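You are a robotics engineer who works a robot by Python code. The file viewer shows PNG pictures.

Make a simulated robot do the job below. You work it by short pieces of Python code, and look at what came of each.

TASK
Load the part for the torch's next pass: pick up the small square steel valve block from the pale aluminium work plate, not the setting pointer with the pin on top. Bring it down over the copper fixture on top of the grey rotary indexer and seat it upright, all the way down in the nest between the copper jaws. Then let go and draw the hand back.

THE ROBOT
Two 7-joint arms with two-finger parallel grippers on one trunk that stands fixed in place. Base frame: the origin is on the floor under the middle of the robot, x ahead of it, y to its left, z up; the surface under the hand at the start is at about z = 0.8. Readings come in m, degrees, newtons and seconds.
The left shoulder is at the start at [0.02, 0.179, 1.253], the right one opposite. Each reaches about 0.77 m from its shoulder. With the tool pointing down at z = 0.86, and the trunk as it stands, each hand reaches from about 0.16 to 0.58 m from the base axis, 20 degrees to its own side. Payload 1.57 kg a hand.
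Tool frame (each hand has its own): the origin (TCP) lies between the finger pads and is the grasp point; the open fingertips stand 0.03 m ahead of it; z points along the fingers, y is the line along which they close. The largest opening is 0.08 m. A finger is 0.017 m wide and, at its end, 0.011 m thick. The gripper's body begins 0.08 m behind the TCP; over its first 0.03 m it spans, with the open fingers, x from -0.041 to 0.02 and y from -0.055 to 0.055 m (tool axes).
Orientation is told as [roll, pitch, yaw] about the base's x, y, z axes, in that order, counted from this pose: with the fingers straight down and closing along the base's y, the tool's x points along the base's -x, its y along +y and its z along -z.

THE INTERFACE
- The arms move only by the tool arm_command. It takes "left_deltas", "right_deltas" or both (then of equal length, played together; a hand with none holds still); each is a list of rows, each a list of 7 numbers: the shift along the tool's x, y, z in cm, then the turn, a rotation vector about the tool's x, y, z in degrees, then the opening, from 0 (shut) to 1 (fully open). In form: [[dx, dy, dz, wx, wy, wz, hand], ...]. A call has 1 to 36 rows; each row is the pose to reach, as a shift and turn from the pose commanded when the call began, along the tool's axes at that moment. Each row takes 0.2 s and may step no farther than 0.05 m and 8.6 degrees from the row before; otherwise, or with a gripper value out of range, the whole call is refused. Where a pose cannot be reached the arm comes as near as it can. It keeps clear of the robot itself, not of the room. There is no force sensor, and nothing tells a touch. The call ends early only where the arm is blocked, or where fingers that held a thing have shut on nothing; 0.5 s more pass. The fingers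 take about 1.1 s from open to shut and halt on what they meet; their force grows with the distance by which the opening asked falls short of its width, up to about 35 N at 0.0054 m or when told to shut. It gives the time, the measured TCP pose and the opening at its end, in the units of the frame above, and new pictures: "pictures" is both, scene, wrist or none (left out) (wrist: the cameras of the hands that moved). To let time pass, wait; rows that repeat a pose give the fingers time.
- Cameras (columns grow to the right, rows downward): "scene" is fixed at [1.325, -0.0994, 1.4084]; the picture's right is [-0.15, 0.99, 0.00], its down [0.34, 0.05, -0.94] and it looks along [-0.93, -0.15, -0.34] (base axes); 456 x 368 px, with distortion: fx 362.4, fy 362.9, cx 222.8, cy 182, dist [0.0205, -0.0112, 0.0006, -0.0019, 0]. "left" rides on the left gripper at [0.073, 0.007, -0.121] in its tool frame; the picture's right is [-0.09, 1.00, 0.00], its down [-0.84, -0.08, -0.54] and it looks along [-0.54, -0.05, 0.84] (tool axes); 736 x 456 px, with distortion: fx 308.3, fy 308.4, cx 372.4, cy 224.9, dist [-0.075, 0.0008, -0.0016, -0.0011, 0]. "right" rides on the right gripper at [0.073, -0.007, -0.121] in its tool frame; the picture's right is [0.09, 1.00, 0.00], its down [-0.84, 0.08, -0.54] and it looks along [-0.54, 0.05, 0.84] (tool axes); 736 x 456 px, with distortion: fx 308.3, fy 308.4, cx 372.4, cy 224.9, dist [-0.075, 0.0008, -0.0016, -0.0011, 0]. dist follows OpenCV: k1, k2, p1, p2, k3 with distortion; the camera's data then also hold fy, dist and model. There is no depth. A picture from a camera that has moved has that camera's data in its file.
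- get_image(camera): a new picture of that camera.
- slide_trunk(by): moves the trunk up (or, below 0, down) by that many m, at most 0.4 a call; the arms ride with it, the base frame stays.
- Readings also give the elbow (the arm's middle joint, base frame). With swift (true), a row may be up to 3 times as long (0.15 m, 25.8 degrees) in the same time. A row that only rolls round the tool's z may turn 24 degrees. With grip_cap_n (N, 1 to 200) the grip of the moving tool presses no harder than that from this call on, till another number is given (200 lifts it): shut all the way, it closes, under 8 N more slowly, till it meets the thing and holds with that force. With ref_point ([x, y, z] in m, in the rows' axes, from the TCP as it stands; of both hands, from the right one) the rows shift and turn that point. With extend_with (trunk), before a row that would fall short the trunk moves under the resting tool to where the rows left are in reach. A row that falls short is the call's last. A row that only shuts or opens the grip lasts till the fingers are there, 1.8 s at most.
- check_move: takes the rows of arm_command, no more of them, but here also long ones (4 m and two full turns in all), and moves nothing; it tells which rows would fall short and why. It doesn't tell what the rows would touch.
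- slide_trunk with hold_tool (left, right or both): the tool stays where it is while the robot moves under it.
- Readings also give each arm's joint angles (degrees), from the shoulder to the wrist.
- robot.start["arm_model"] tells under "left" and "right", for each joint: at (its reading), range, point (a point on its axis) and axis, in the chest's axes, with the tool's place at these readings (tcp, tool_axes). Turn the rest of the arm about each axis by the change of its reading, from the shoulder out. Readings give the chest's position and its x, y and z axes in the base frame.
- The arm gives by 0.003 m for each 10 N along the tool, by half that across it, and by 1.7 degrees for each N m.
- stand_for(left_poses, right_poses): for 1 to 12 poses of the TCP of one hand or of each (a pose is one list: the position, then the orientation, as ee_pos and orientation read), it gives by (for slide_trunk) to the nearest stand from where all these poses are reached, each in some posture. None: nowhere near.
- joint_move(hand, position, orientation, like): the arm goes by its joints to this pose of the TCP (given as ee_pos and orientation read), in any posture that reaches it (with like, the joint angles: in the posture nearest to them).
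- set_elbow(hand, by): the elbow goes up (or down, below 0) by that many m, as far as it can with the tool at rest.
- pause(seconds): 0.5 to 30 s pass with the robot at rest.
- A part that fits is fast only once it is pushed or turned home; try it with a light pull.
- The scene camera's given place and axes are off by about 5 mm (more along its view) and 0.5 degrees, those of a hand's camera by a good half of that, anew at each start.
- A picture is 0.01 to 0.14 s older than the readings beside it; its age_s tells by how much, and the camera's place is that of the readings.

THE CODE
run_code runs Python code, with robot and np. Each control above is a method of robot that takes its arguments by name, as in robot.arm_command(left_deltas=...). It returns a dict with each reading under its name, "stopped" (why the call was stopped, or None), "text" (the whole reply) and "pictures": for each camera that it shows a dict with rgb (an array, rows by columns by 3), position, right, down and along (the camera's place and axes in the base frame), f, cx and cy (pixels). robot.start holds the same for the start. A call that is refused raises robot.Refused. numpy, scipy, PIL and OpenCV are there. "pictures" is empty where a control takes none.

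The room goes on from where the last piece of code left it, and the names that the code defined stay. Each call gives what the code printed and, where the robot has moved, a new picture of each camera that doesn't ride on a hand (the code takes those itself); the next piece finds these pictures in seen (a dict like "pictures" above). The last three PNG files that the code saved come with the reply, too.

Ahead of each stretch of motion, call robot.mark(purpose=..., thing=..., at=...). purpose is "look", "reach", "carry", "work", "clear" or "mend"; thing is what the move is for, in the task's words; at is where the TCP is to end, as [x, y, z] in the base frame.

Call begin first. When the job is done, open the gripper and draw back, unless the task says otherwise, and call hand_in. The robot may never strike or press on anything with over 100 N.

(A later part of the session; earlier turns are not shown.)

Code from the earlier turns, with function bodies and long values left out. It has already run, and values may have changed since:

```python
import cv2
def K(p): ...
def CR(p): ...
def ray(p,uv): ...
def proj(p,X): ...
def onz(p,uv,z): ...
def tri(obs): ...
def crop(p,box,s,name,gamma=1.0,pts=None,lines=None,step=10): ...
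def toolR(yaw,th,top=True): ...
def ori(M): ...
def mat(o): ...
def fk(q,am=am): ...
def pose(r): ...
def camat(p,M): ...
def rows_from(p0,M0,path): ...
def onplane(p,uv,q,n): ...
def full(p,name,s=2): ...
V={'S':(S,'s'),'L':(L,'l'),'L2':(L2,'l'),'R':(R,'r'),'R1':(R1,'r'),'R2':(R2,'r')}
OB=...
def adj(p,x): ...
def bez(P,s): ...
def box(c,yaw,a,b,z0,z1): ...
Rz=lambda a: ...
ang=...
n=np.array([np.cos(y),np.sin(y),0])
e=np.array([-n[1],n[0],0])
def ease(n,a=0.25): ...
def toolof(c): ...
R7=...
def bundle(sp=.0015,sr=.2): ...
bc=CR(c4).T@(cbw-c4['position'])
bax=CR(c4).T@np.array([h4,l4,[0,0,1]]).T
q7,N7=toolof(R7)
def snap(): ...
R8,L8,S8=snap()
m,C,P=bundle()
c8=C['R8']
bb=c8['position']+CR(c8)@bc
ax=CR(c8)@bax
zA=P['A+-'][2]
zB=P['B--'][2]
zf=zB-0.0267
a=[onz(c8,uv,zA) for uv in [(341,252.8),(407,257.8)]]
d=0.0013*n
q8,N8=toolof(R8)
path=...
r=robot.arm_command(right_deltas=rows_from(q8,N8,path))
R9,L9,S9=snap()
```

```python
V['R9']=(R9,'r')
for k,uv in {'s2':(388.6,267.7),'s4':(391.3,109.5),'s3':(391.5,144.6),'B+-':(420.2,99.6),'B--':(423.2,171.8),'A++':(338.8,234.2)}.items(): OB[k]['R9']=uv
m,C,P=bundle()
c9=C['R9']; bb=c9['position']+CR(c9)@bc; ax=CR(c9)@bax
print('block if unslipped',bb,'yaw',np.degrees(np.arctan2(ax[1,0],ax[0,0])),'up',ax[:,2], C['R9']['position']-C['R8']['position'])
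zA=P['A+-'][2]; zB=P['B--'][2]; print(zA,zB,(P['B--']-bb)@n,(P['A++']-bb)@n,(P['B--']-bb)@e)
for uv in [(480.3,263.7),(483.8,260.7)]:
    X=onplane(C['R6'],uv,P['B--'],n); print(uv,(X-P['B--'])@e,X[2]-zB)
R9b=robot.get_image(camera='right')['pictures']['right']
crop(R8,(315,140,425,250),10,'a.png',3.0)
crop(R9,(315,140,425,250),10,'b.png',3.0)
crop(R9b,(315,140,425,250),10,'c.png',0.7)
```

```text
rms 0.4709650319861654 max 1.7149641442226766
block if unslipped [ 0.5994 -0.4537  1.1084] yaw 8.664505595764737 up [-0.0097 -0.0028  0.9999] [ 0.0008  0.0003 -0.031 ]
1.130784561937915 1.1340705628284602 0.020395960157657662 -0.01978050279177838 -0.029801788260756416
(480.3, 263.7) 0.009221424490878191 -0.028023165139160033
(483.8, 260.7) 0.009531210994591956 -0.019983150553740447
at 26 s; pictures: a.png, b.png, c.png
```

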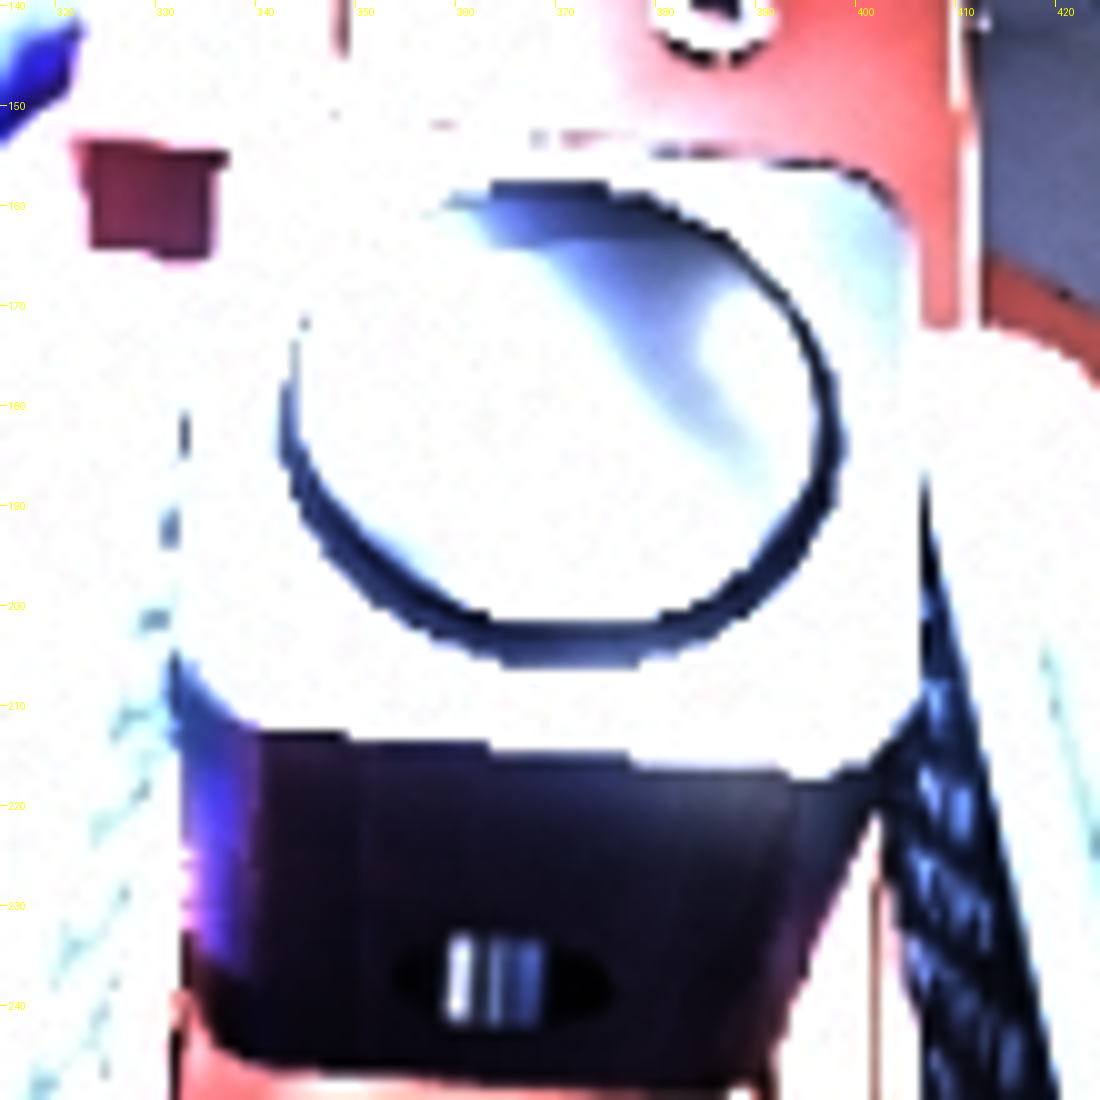

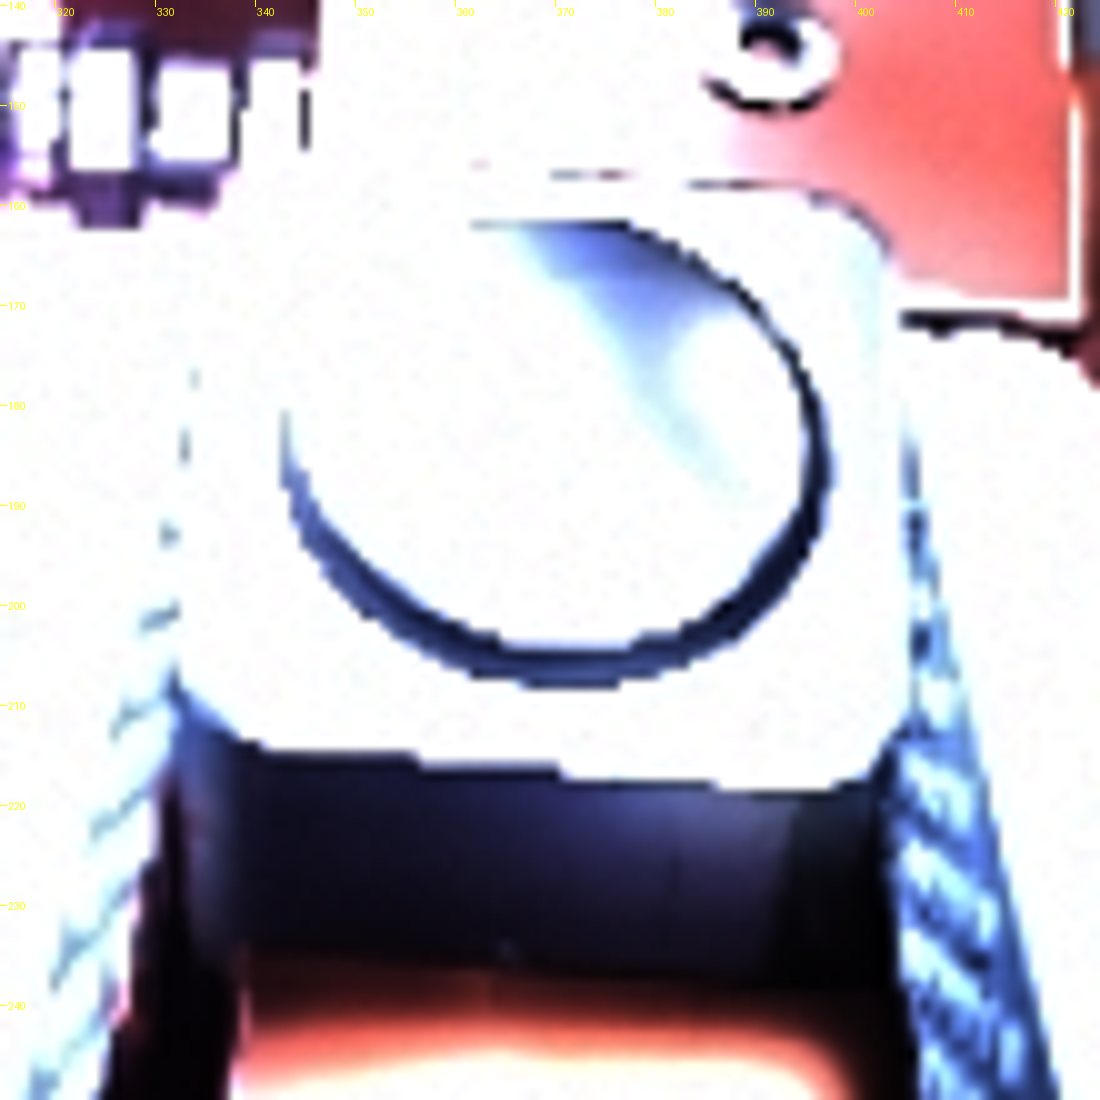

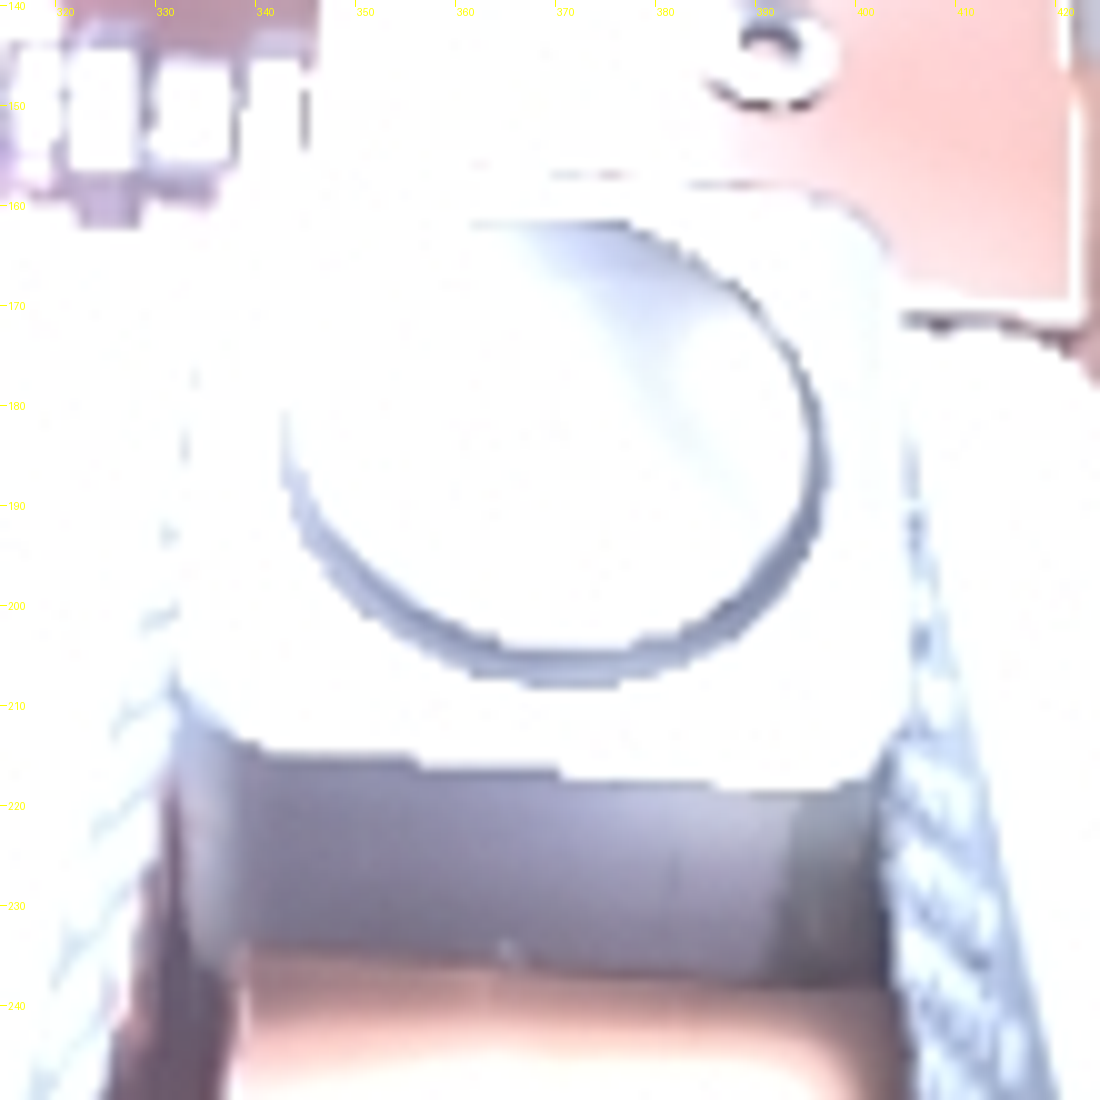

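```python
q9,N9=toolof(R9)
robot.mark(purpose='work',thing='steel valve block',at=[float(v) for v in q9+[0,0,0.0035]])
r=robot.arm_command(right_deltas=rows_from(q9,N9,[(q9+[0,0,z],N9,0) for z in (0.0018,0.0035)])); print(r['text'],r['stopped']); r10=r
R10,L10,S10=snap()
print(R10['position']-R9['position'])
def shift(a,b,bx):
    A=cv2.cvtColor(a['rgb'],cv2.COLOR_RGB2GRAY).astype(np.float32);B=cv2.cvtColor(b['rgb'],cv2.COLOR_RGB2GRAY).astype(np.float32)
    up=lambda I:cv2.resize(I,None,fx=8,fy=8,interpolation=cv2.INTER_CUBIC)
    T=up(A[bx[1]:bx[3],bx[0]:bx[2]]);I=up(B[bx[1]-8:bx[3]+8,bx[0]-8:bx[2]+8])
    _,v,_,l=cv2.minMaxLoc(cv2.matchTemplate(I,T,cv2.TM_CCOEFF_NORMED)); return np.array(l)/8-8,round(v,3)
for nm,bx in [('block',(345,180,402,222)),('s4',(380,100,404,120)),('s3',(380,135,404,153)),('s2',(378,256,400,278))]: print(nm,shift(R9,R10,bx))
crop(R10,(280,70,460,320),5,'a.png',2.0)
```

```text
time_s: 27.1
left_ee_pos: [0.399, 0.0385, 1.4761]
left_orientation: [-0.1, -0.2, 0.0]
left_width: 0.0802
left_joint angles: [144.2, 2.6, -120.2, 42.3, 144.7, -114.8, 37.3]
left_elbow: [0.2031, 0.1701, 1.5516]
right_ee_pos: [0.5824, -0.4563, 1.153]
right_orientation: [-0.1, 58.6, -171.6]
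right_width: 0.0337
right_joint angles: [95.4, 70.0, -111.0, 68.8, -53.5, 19.9, -33.1]
right_elbow: [0.1452, -0.4434, 1.3247]
right joints allow a turn about the tool's z of: [240.0, -150.0]
trunk travel left (down, up): [-0.376, 0.194]
chest position: [0.0017, 0.0001, 1.3235]
chest axes: [[1.0, 0.0, 0.0], [0.0, 1.0, 0.0], [0.0, 0.0, 1.0]] None
[-0.0013  0.0015  0.0041]
block (array([-0.75,  1.5 ]), 0.961)
s4 (array([-0.5  ,  2.375]), 0.953)
s3 (array([-0.625,  2.125]), 0.95)
s2 (array([-1.125,  0.125]), 0.964)
at 27 s; pictures: scene, a.png
```

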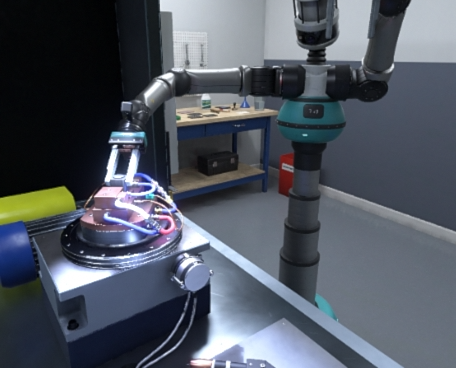

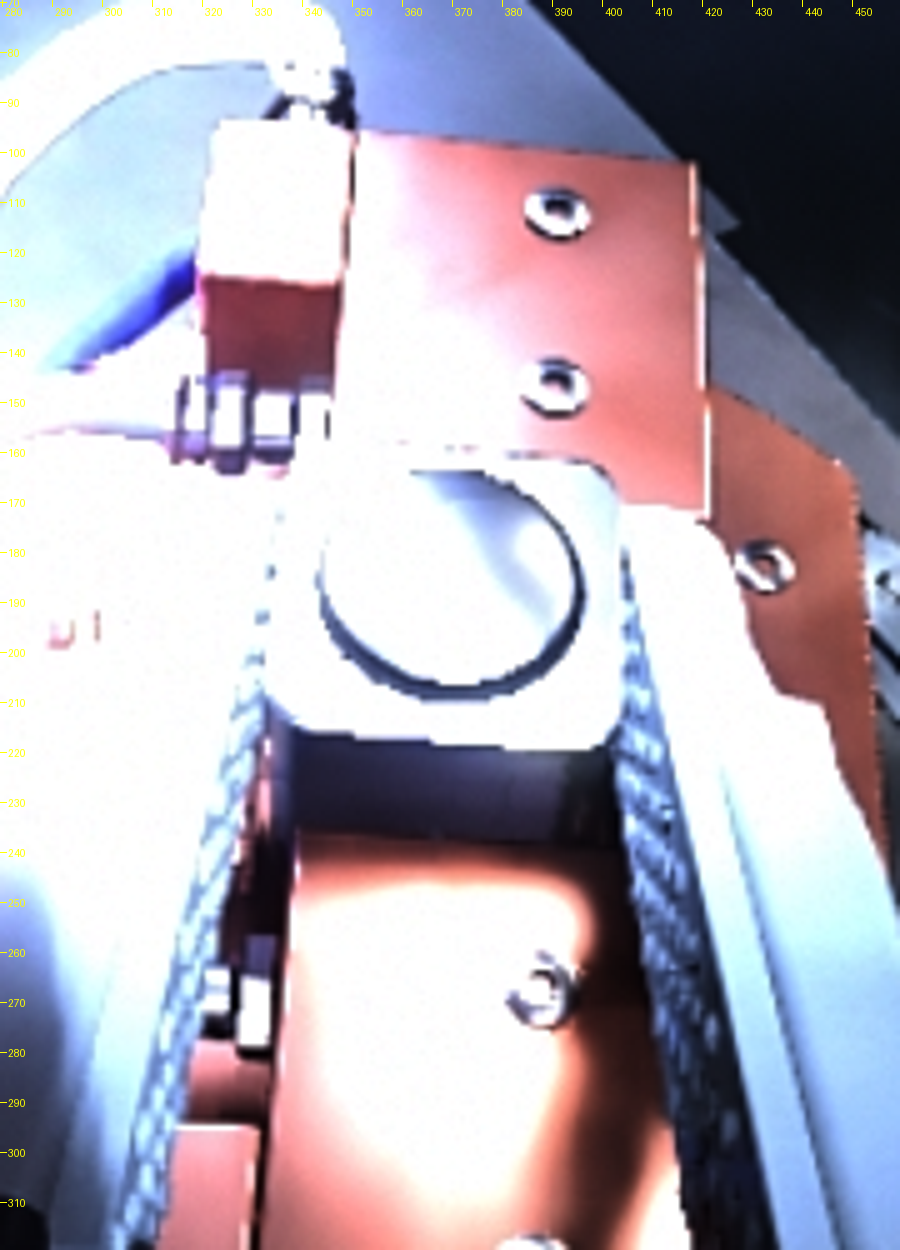

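```python
q,N=toolof(R10)
pe=np.array([0.535,-0.425,1.29])
path=[(q,N,0.62)]+[(bez([q,q-0.02*n+[0,0,0.07],pe],s),N,min(1,0.62+max(0,s-0.25)*0.6)) for s in ease(10,0.35)]
rows=rows_from(q,N,path)
t=robot.check_move(right_deltas=rows)['text']; print(t)
if 'every row' in t:
    robot.mark(purpose='clear',thing='steel valve block',at=[float(v) for v in pe])
    r=robot.arm_command(right_deltas=rows); print(r['text'],r['stopped'])
    R11,L11,S11=snap()
    full(R11,'a.png'); full(L11,'b.png'); crop(S11,(80,140,170,220),11,'c.png',1.0)
```

```text
every row is in reach
time_s: 29.8
left_ee_pos: [0.399, 0.0384, 1.476]
left_orientation: [-0.1, -0.2, 0.0]
left_width: 0.0802
left_joint angles: [144.2, 2.5, -120.2, 42.3, 144.7, -114.8, 37.3]
left_elbow: [0.2018, 0.1664, 1.5522]
right_ee_pos: [0.5366, -0.4283, 1.2882]
right_orientation: [0.2, 58.4, -171.5]
right_width: 0.08
right_joint angles: [121.4, 79.3, -112.7, 87.7, -83.8, 40.0, -1.2]
right_elbow: [0.096, -0.4597, 1.3551]
right joints allow a turn about the tool's z of: [170.0, -170.0]
trunk travel left (down, up): [-0.376, 0.194]
chest position: [0.0017, 0.0001, 1.3235]
chest axes: [[1.0, 0.0, 0.0], [0.0, 1.0, 0.0], [0.0, 0.0, 1.0]] None
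at 30 s; pictures: scene, a.png, b.png, c.png
```

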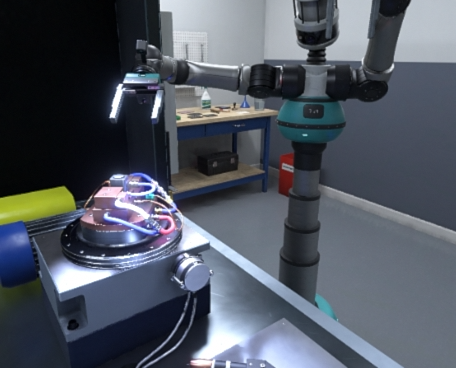

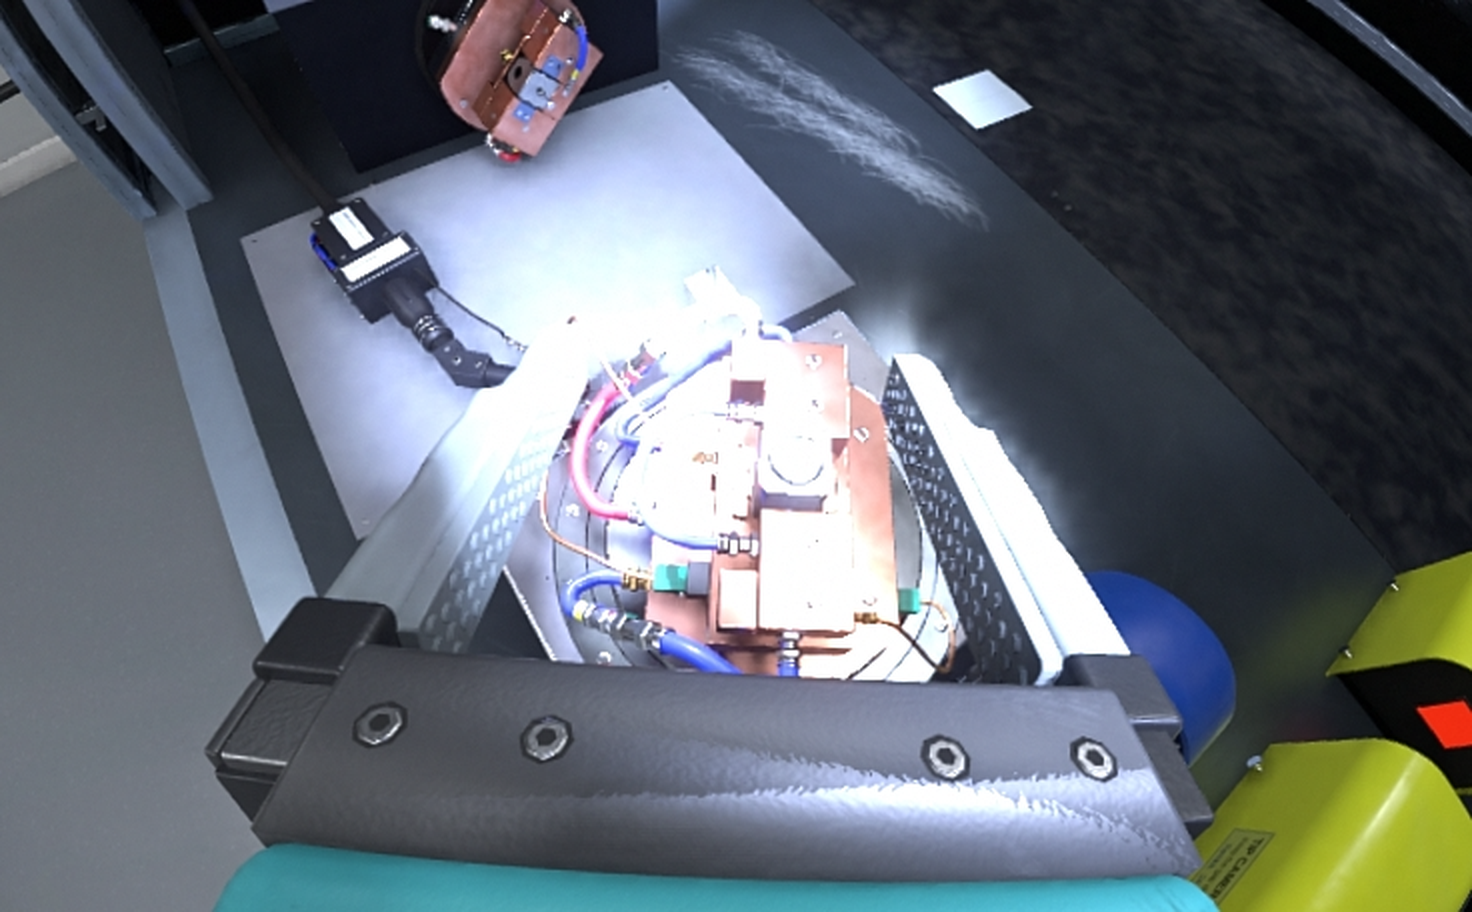

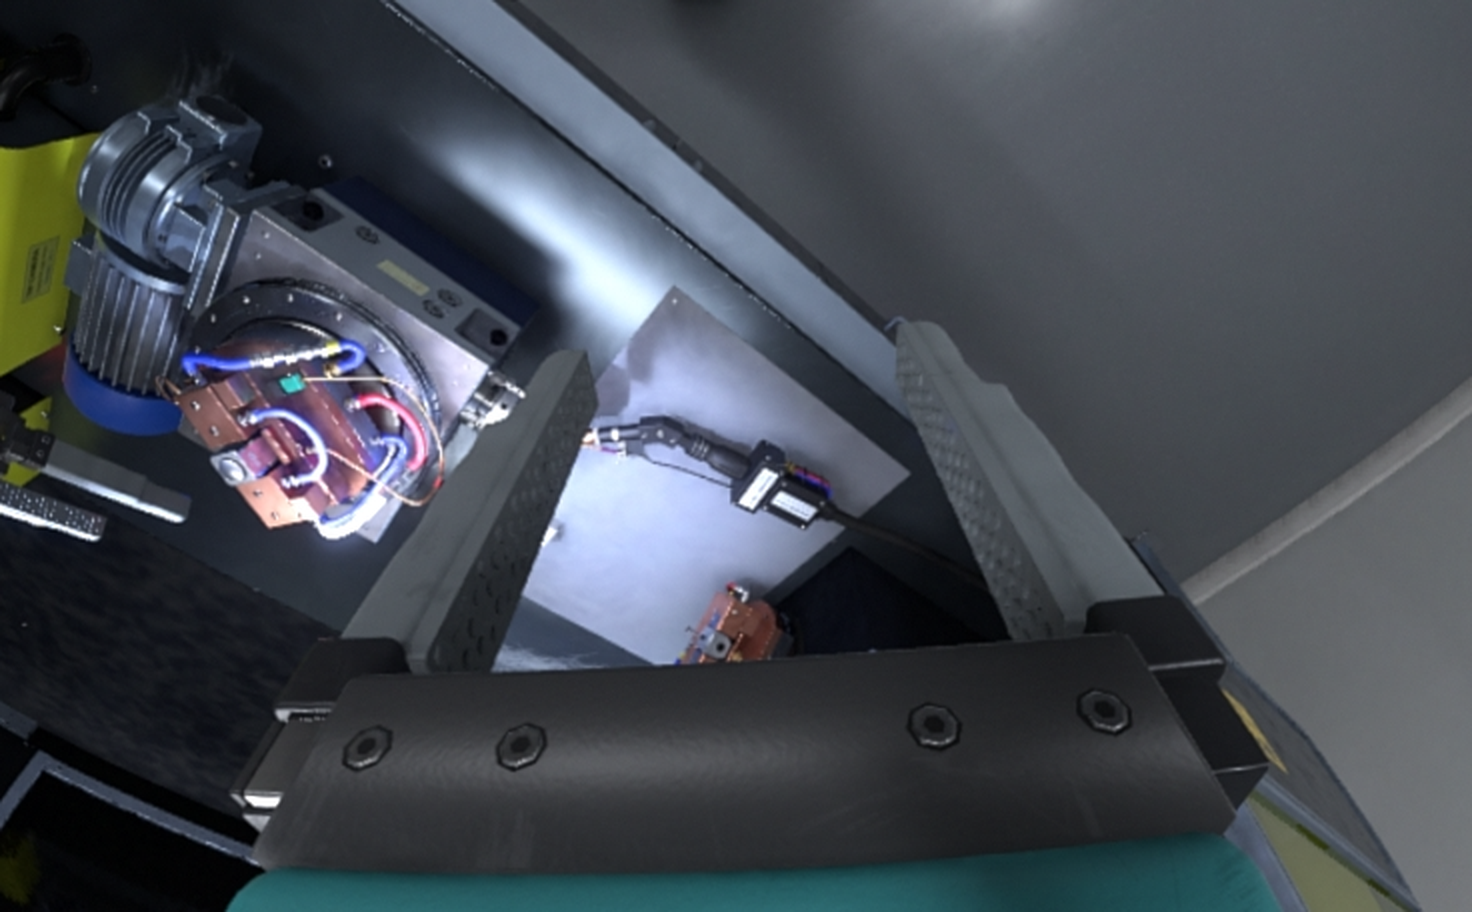

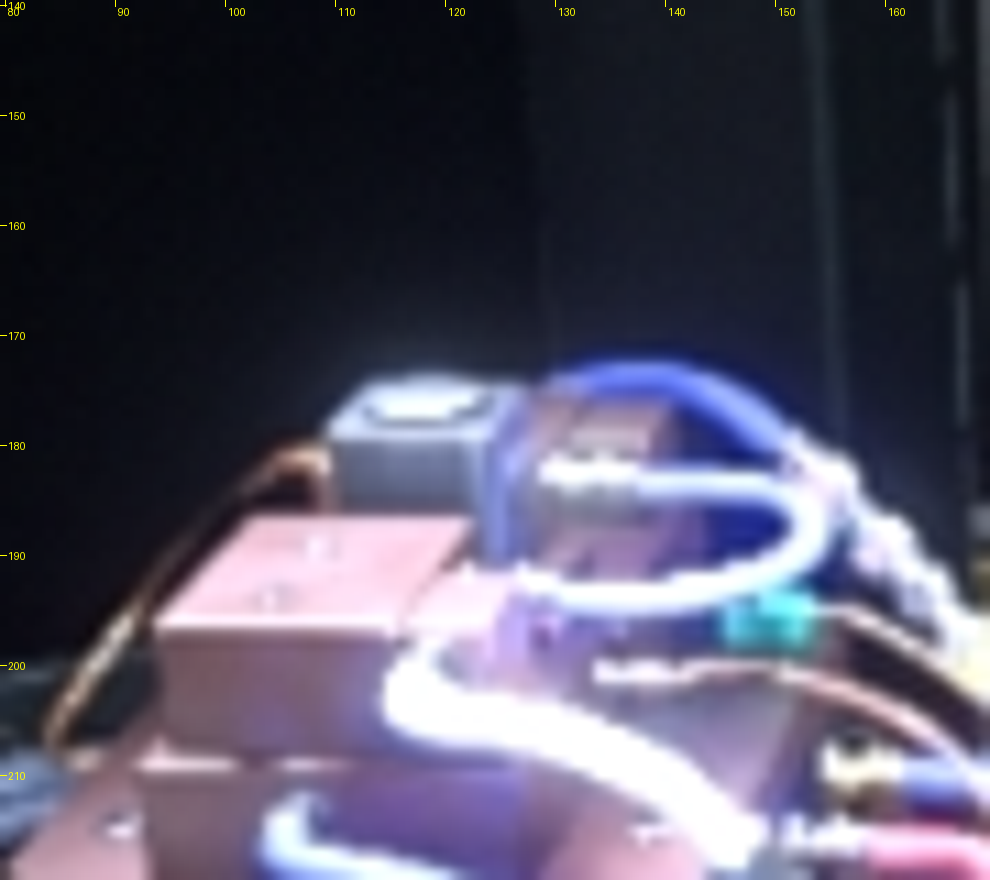

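Request:
hand_in()

```text
Handed in.
```

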